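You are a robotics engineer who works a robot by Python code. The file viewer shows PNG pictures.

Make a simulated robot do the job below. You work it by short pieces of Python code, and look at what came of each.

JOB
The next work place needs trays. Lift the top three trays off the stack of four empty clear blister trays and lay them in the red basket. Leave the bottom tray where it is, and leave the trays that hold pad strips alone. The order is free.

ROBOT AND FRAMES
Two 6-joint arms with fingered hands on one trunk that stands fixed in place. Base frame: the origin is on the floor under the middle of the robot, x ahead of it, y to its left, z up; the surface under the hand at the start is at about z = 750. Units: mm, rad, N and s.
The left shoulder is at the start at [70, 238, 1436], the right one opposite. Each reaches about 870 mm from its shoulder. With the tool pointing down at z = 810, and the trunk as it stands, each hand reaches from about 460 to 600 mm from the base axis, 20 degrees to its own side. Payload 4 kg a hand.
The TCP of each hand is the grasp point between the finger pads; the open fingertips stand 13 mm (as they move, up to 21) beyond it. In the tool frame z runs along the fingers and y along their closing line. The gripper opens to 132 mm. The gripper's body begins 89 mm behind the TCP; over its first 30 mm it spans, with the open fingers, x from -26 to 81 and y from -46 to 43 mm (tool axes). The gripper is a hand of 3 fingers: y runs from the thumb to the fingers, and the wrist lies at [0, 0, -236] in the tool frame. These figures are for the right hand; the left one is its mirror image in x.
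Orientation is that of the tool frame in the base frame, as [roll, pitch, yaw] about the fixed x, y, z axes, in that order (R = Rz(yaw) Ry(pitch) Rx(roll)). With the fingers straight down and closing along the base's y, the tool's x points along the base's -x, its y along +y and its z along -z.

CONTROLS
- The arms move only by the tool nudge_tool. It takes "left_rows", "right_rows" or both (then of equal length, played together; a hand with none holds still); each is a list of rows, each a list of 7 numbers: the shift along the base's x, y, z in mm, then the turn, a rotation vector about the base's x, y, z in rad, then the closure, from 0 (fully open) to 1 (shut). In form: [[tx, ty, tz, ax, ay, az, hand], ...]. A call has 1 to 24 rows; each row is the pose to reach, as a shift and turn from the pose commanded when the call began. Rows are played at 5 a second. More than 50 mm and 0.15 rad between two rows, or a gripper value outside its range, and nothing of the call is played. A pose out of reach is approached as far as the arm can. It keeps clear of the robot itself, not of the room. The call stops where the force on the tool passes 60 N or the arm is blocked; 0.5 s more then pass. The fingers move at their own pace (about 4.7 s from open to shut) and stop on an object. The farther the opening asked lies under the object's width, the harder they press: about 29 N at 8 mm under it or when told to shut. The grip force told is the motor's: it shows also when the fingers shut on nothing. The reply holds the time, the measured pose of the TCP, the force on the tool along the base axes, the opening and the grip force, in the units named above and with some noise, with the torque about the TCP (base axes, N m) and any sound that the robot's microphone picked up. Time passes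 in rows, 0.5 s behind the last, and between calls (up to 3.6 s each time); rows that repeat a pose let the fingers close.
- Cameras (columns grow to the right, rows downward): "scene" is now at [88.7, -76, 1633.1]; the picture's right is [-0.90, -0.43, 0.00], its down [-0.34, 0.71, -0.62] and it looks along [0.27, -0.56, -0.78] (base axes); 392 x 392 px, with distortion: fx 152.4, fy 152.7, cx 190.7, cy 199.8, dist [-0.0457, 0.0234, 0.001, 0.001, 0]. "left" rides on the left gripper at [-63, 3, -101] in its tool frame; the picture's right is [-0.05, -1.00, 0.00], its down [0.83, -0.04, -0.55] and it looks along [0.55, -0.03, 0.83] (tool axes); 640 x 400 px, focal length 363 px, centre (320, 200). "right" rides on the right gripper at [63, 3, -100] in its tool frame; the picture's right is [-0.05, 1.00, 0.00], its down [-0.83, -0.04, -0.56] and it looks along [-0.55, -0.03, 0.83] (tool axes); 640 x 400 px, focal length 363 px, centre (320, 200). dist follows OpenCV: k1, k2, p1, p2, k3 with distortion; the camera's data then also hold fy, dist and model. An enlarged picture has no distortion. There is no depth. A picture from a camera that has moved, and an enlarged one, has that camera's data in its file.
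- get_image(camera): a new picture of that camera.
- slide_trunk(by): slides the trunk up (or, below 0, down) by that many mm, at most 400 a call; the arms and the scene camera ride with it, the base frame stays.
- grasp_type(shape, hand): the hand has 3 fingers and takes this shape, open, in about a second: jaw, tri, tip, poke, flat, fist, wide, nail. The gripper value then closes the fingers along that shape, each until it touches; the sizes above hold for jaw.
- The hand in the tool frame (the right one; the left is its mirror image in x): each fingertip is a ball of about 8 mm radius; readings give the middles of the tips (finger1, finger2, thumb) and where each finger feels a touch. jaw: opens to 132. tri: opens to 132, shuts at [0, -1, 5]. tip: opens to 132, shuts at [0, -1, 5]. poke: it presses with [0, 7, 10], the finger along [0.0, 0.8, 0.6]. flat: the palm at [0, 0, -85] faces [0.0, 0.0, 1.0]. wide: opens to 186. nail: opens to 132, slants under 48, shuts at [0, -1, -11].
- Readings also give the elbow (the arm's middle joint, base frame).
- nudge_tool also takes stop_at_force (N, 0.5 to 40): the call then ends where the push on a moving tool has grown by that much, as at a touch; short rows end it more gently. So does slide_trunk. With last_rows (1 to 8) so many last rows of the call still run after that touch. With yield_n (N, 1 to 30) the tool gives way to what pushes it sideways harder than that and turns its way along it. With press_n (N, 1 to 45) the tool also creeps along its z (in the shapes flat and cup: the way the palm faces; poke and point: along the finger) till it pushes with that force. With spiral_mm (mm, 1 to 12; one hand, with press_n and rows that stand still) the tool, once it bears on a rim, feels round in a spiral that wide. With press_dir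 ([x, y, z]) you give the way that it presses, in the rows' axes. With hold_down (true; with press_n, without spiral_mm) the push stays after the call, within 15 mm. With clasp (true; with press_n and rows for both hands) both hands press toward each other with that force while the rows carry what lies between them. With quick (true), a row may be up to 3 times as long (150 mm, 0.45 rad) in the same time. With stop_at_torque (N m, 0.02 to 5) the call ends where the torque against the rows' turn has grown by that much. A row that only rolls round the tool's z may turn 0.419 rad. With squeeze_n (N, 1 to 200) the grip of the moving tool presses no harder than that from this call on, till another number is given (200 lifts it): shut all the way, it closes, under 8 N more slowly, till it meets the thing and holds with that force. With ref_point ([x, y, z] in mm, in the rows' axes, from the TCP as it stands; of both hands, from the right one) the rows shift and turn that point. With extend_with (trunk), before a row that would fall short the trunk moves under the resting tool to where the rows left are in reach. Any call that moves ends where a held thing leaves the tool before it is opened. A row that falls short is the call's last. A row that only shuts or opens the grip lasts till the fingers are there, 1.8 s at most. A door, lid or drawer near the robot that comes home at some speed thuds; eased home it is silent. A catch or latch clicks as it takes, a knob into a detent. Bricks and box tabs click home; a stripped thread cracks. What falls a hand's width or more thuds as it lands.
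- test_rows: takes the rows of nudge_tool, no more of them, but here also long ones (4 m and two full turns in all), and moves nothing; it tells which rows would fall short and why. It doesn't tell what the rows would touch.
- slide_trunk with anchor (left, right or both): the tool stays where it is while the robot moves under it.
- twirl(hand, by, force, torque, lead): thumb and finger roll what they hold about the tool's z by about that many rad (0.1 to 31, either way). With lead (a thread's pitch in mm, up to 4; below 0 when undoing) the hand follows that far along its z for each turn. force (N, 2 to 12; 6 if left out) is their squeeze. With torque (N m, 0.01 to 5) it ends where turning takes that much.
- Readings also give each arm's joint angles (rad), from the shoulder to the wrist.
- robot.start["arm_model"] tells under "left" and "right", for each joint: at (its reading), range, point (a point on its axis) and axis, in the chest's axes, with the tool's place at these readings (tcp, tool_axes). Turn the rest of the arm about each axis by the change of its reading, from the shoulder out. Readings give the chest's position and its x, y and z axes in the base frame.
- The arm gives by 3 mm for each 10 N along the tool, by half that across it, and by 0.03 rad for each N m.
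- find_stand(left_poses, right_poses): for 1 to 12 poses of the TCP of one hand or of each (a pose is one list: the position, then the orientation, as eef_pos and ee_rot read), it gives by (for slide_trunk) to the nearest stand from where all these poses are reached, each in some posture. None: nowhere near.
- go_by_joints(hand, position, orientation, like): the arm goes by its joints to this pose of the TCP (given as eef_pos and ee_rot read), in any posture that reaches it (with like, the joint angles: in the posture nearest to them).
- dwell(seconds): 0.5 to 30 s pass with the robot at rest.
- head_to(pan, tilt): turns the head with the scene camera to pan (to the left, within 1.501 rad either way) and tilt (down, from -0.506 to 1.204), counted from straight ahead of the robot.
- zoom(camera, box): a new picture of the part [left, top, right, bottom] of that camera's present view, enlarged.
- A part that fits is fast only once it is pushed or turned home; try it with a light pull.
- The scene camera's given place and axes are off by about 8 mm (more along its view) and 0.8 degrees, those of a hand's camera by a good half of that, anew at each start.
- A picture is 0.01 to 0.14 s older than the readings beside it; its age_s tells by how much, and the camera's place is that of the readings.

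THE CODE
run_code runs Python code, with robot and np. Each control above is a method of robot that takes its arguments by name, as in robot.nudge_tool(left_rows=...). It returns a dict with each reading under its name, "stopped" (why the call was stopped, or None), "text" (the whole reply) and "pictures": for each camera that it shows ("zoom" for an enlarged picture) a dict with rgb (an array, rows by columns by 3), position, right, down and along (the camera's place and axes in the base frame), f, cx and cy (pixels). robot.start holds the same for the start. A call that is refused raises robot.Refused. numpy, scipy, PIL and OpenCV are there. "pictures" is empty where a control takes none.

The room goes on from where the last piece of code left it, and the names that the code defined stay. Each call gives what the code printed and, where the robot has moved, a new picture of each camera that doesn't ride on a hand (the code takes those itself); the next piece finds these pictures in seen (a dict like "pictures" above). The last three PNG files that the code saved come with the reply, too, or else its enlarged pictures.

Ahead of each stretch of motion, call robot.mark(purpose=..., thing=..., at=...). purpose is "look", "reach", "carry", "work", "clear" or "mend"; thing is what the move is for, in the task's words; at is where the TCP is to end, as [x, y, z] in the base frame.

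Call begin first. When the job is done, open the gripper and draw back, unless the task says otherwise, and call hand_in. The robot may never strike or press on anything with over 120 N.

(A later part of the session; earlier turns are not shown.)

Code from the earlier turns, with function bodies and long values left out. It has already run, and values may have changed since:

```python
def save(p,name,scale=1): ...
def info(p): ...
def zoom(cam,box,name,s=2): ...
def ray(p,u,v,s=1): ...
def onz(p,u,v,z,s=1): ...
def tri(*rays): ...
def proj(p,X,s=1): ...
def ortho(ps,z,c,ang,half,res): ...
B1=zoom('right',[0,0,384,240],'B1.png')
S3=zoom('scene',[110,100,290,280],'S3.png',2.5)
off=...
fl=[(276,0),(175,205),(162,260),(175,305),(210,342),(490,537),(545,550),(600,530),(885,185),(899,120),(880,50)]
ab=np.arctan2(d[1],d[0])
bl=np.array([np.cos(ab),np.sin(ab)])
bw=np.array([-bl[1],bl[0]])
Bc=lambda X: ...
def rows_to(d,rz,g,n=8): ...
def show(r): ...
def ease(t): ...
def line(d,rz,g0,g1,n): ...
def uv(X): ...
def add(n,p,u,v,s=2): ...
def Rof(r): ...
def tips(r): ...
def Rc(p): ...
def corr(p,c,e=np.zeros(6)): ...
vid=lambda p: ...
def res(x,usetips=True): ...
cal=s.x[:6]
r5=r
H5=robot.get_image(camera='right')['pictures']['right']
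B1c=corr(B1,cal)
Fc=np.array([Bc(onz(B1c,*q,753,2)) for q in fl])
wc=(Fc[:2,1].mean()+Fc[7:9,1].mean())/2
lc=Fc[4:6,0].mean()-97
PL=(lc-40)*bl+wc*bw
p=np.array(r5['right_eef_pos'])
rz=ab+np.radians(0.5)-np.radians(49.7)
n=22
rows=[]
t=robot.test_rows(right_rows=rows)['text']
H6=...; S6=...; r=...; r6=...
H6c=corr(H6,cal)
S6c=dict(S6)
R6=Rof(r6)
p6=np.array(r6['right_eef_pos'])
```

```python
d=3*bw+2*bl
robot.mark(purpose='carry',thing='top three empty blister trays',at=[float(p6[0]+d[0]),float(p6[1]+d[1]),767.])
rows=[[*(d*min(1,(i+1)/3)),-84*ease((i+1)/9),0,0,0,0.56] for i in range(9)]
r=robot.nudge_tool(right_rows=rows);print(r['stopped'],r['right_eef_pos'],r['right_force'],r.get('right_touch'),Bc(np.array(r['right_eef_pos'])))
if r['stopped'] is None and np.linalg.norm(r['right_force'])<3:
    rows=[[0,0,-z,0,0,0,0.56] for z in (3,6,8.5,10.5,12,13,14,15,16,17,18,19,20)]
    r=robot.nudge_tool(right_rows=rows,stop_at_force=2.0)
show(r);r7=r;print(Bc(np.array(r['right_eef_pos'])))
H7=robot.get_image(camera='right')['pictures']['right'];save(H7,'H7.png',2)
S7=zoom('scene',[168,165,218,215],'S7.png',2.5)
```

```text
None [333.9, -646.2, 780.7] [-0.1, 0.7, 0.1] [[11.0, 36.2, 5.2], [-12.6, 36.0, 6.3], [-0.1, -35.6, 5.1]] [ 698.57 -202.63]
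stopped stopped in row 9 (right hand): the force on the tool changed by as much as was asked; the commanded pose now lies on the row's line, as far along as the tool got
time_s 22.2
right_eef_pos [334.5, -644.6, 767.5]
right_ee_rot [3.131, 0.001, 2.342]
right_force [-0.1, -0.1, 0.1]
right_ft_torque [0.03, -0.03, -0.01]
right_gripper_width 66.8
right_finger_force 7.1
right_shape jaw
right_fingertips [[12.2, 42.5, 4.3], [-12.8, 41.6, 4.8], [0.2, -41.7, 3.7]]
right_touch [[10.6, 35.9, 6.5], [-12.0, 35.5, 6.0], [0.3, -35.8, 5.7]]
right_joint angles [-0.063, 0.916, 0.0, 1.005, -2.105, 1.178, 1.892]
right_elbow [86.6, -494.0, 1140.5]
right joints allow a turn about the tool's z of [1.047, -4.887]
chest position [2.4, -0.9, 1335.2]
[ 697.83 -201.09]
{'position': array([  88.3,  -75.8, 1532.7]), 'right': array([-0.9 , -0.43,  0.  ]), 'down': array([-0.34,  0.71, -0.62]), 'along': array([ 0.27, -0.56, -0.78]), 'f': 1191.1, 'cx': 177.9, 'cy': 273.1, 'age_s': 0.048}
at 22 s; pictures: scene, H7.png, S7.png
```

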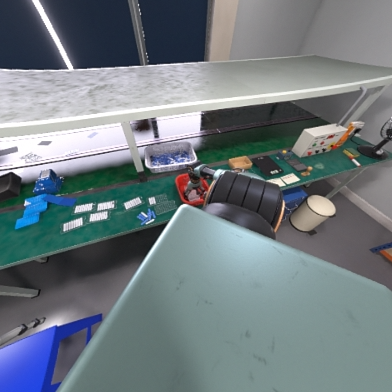

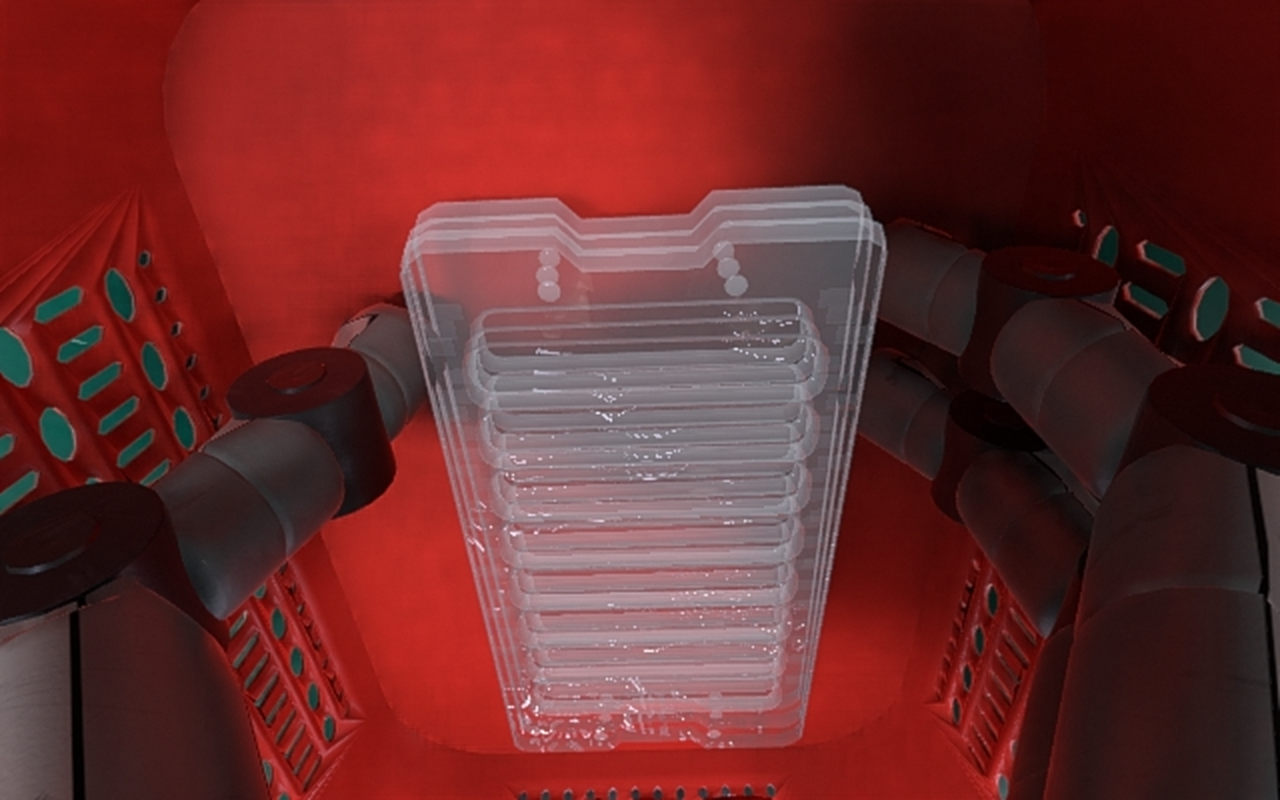

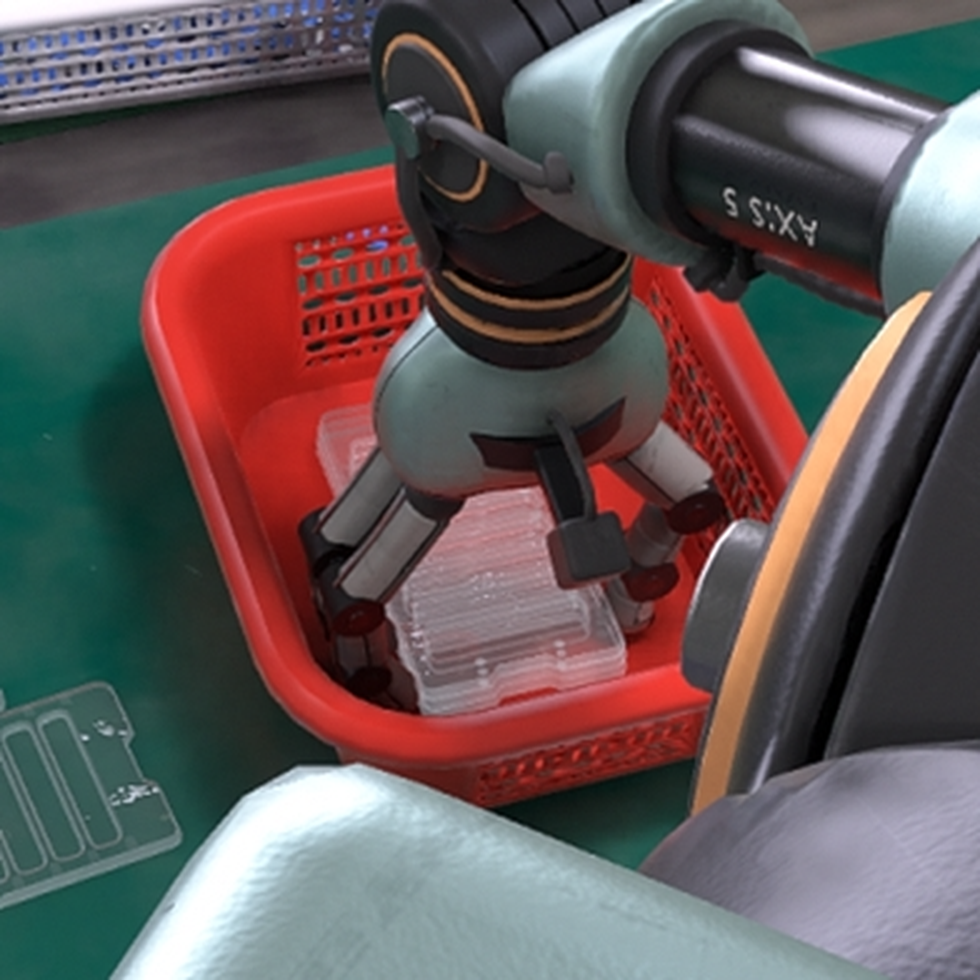

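```python
p7=np.array(r7['right_eef_pos'])
robot.mark(purpose='clear',thing='top three empty blister trays',at=[float(p7[0]),float(p7[1]),930.])
r=robot.nudge_tool(right_rows=[[0,0,0,0,0,0,g] for g in (0.47,0.42,0.38)]);show(r)
if r['right_gripper_width']>76 and r['stopped'] is None:
    n=12
    rows=[]
    for i in range(n):
        z=162*ease((i+1)/n)
        rows.append([0,0,z,0,0,0,0.38 if z<105 else 0.0])
    r=robot.nudge_tool(right_rows=rows);show(r)
H8=robot.get_image(camera='right')['pictures']['right'];save(H8,'H8.png',2)
H8a=zoom('right',[240,10,400,110],'H8a.png')
S8=zoom('scene',[130,155,220,245],'S8.png',2.5)
```

```text
stopped None
time_s 23.6
right_eef_pos [334.2, -644.7, 767.2]
right_ee_rot [3.132, -0.001, 2.342]
right_force [0.3, -0.1, 1.3]
right_mean force [-0.27, -0.29, 1.07]
right_ft_torque [-0.03, -0.03, 0.01]
right_gripper_width 82.7
right_finger_force 0.1
right_shape jaw
right_fingertips [[12.0, 49.1, 4.9], [-11.5, 49.7, 5.0], [-0.3, -49.9, 3.9]]
right_joint angles [-0.063, 0.916, 0.0, 1.005, -2.107, 1.178, 1.892]
right_elbow [86.6, -494.0, 1140.5]
right joints allow a turn about the tool's z of [1.047, -4.887]
chest position [2.3, -1.1, 1335.2]
stopped None
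time_s 26.1
right_eef_pos [333.5, -647.7, 886.4]
right_ee_rot [3.132, -0.001, 2.342]
right_force [0.3, -0.2, -0.2]
right_ft_torque [-0.03, 0.0, 0.0]
right_gripper_width 132.1
right_finger_force 0.2
right_shape jaw
right_fingertips [[12.0, 73.5, 5.0], [-12.2, 74.7, 4.8], [0.6, -75.6, 4.7]]
right_joint angles [-0.649, 1.543, 0.0, 1.381, -1.447, 0.925, 2.131]
right_elbow [87.6, -560.7, 1312.4]
right hand out of reach, approached as far as the arm can row 9 (row 9: the arm can't take that pose from this posture; short by 16.0 mm and 0.0 rad)
right joints allow a turn about the tool's z of [0.873, -5.061]
chest position [1.9, -2.6, 1335.1]
{'position': array([ 291. , -601. ,  988.2]), 'right': array([0.75, 0.66, 0.01]), 'down': array([ 0.54, -0.63,  0.55]), 'along': array([ 0.37, -0.41, -0.83]), 'f': 1452.5, 'cx': 320.0, 'cy': 760.0, 'age_s': 0.042}
{'position': array([  88.1,  -76.4, 1533.3]), 'right': array([-0.9 , -0.43,  0.  ]), 'down': array([-0.34,  0.71, -0.62]), 'along': array([ 0.27, -0.56, -0.78]), 'f': 657.0, 'cx': 264.8, 'cy': 195.3, 'age_s': 0.043}
at 26 s; pictures: scene, H8.png, H8a.png, S8.png
```

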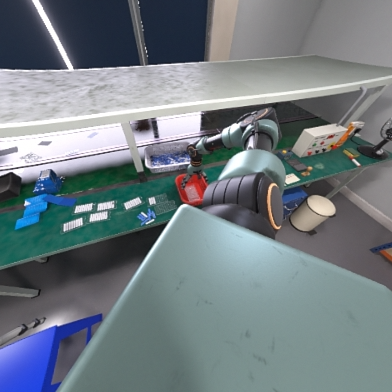

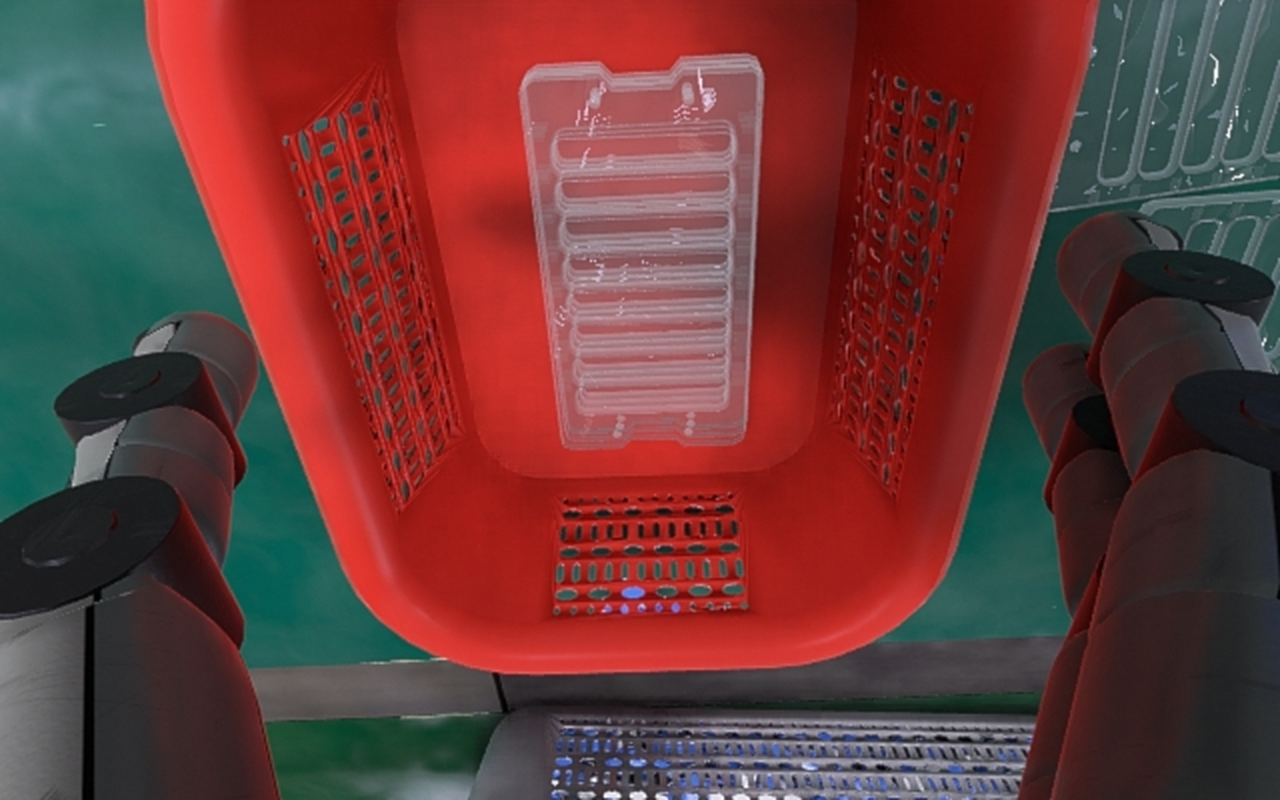

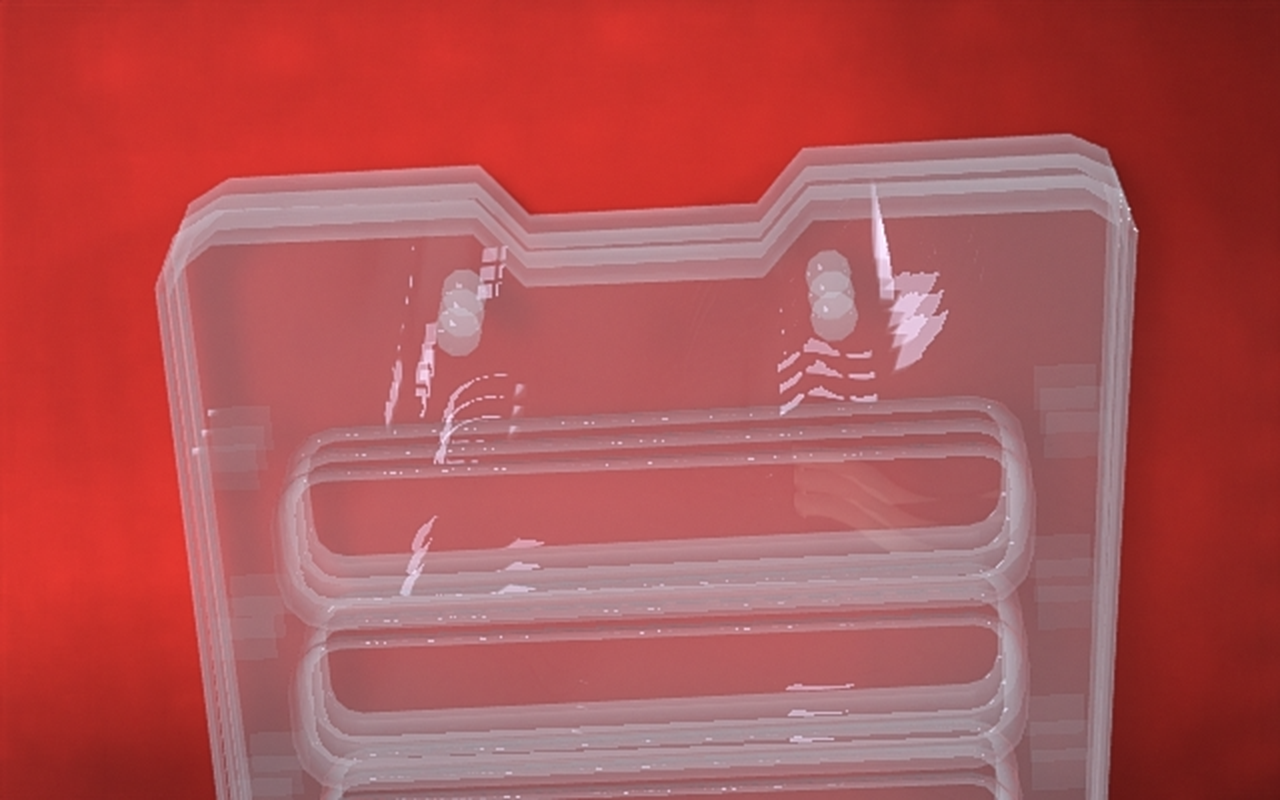

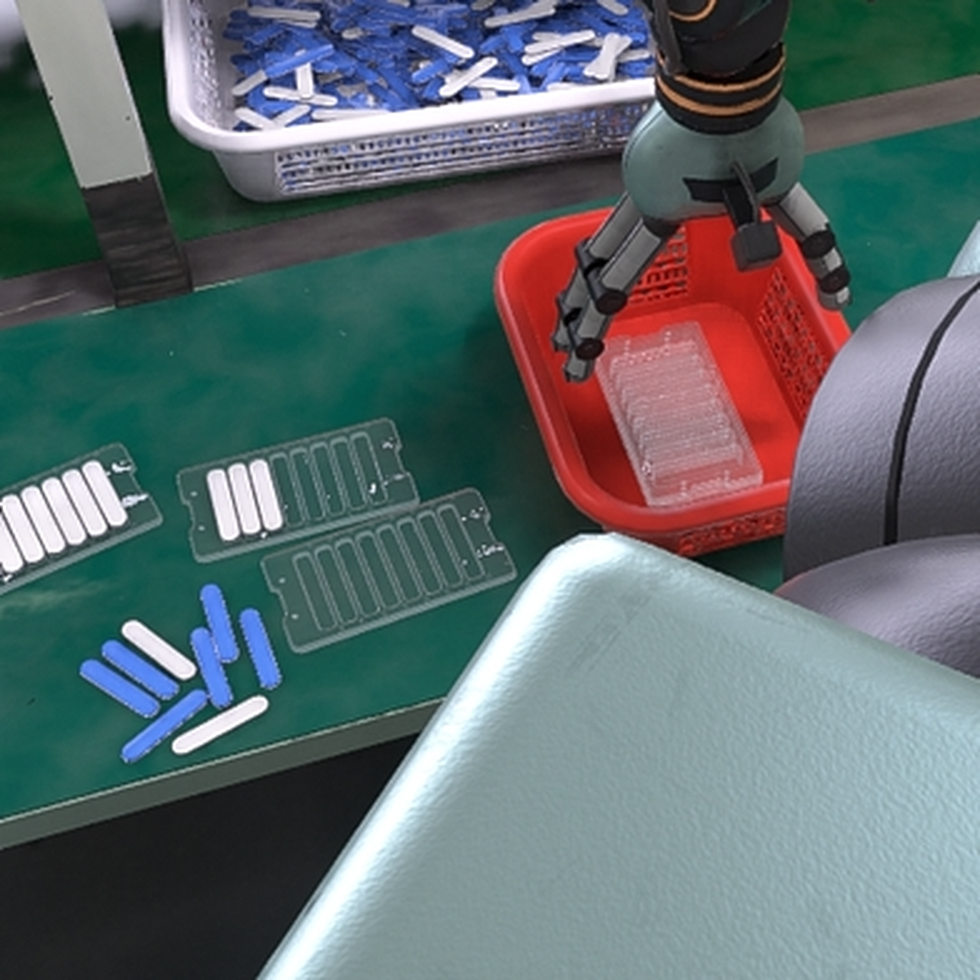

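```python
S9=zoom('scene',[110,100,290,280],'S9.png',2.5)
print('post base',Bc(onz(S8,150,300,750,2.5)))
for z in (1100,1150,1200,1250,1300): print(z,Bc(onz(S3,400,172,z,2.5)),Bc(onz(S3,400,132,z,2.5)))
print('wrist',Bc(np.array(r['right_eef_pos'])))
```

```text
{'position': array([  88.1,  -76.4, 1533.3]), 'right': array([-0.9 , -0.43,  0.  ]), 'down': array([-0.34,  0.71, -0.62]), 'along': array([ 0.27, -0.56, -0.78]), 'f': 324.4, 'cx': 176.1, 'cy': 217.8, 'age_s': 0.043}
post base [961.67  94.25]
1100 [1125.63 -262.18] [1233.14 -293.6 ]
1150 [1030.96 -236.46] [1128.38 -264.93]
1200 [ 936.28 -210.74] [1023.62 -236.27]
1250 [ 841.6  -185.03] [ 918.86 -207.6 ]
1300 [ 746.92 -159.31] [ 814.1  -178.94]
wrist [ 699.39 -203.95]
at 26 s; pictures: S9.png
```

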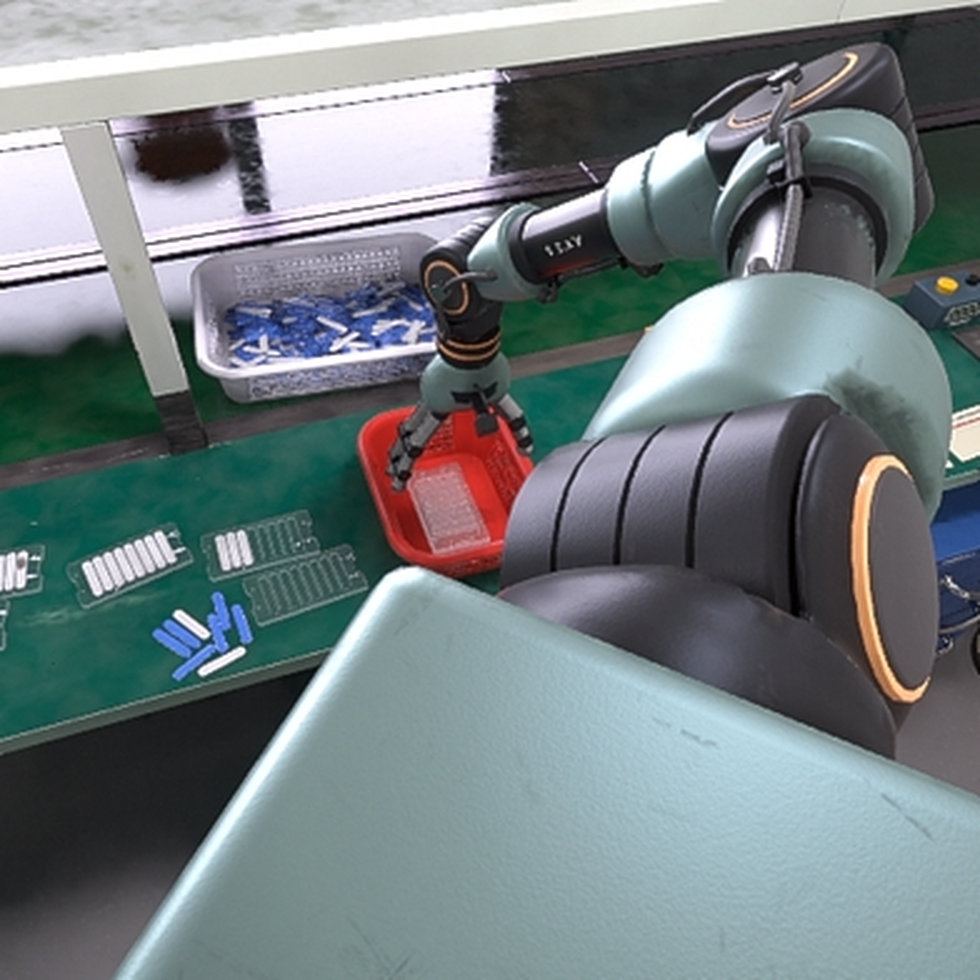

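```python
X,e=tri(ray(S3,136,221,2.5),ray(S9,108,121,2.5));print(X,e,Bc(X))
if Bc(X)[0]>820:
    pe=r['right_eef_pos']
    robot.mark(purpose='clear',thing='red basket',at=[pe[0],pe[1],pe[2]+100])
    r=robot.slide_trunk(by=100);show(r)
H9=robot.get_image(camera='right')['pictures']['right'];save(H9,'H9.png',2)
S10=zoom('scene',[135,180,200,245],'S10.png',2.5)
```

```text
[ 706.3 -648.1 1182.4] [1.8, 1.8] [956.3   66.19]
stopped None
time_s 27.8
right_eef_pos [332.3, -647.0, 986.7]
right_ee_rot [3.132, -0.001, 2.342]
right_force [0.6, -0.4, 0.0]
right_ft_torque [-0.01, -0.05, -0.01]
right_gripper_width 132.1
right_finger_force 0.0
right_shape jaw
right_fingertips [[12.0, 73.5, 5.0], [-12.2, 74.7, 4.8], [0.6, -75.6, 4.7]]
right_joint angles [-0.644, 1.539, 0.0, 1.379, -1.45, 0.93, 2.129]
right_elbow [87.3, -560.4, 1411.6]
chest position [3.6, -1.9, 1435.3]
{'position': array([  88.6,  -76.5, 1633.3]), 'right': array([-0.9 , -0.43,  0.  ]), 'down': array([-0.34,  0.71, -0.62]), 'along': array([ 0.27, -0.56, -0.78]), 'f': 911.2, 'cx': 336.3, 'cy': 119.6, 'age_s': 0.023}
at 28 s; pictures: scene, H9.png, S10.png
```

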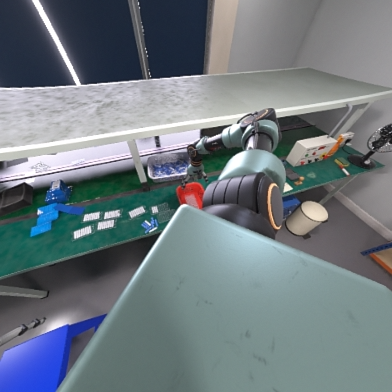

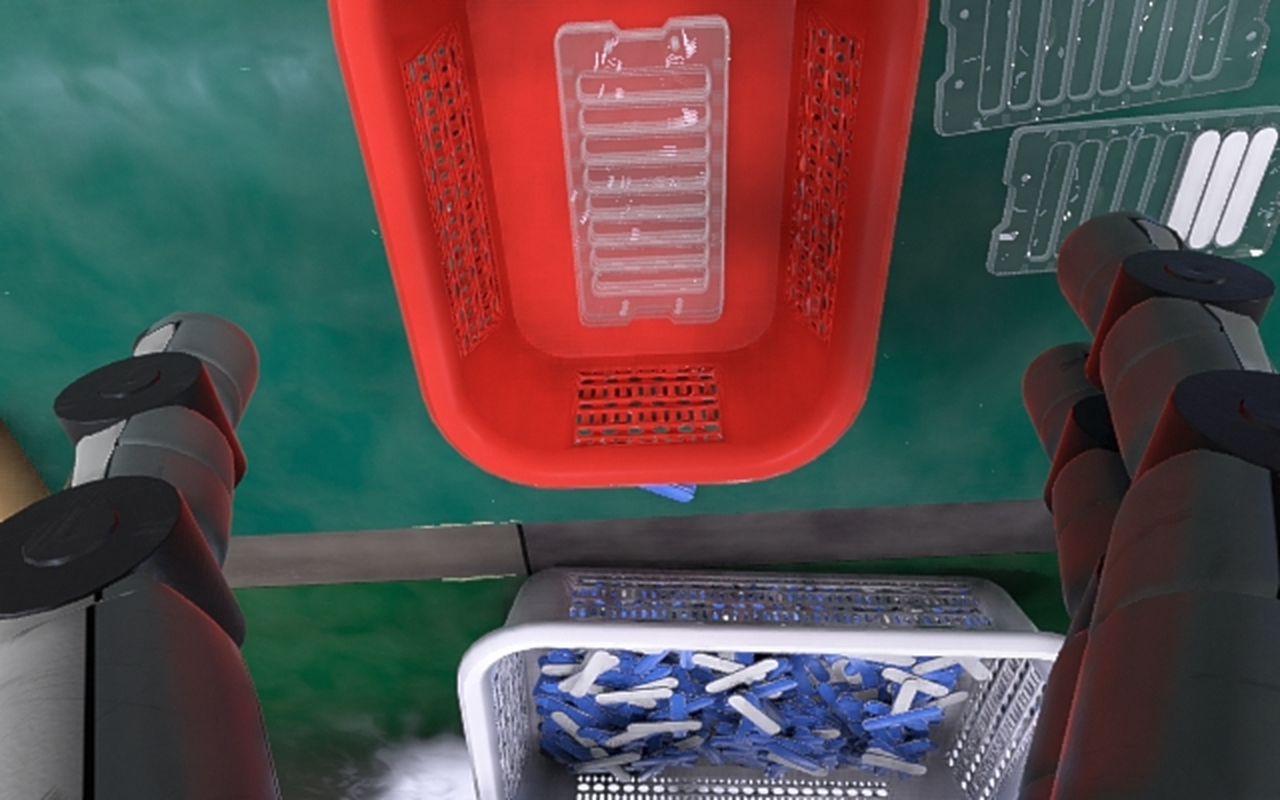

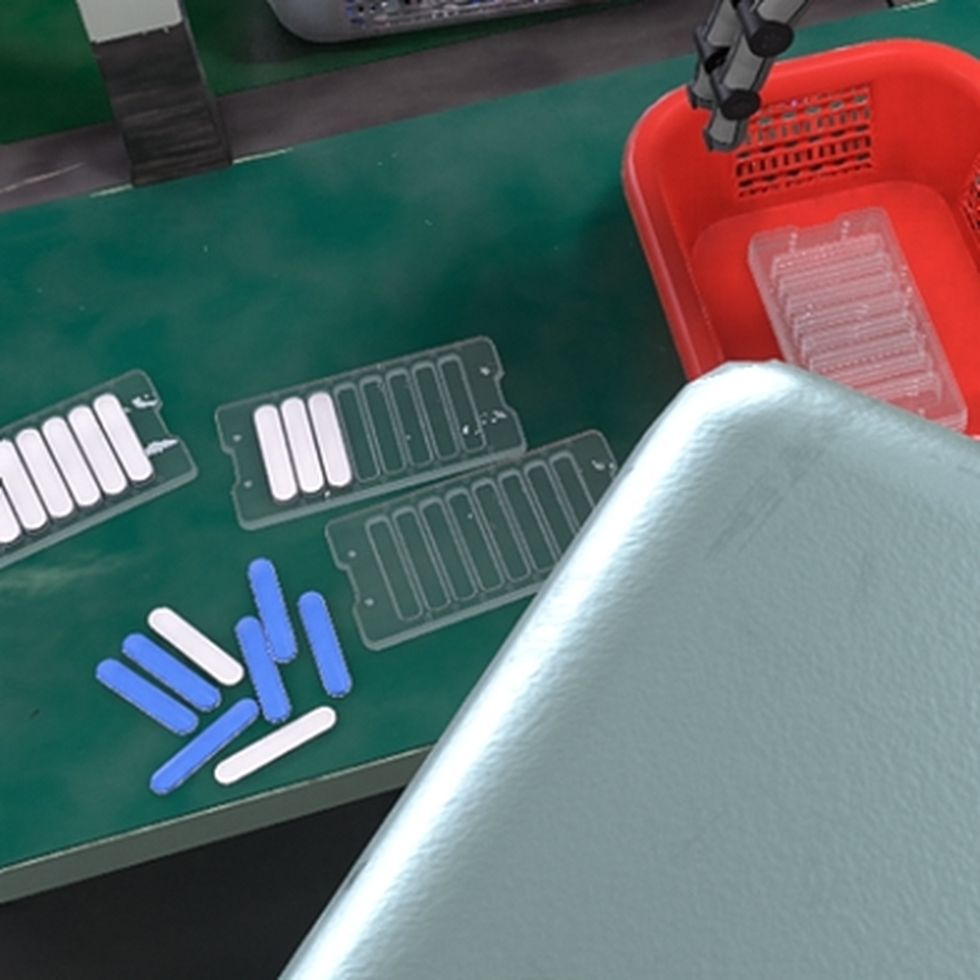

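Request:
hand_in()

```text
Handed in.
```

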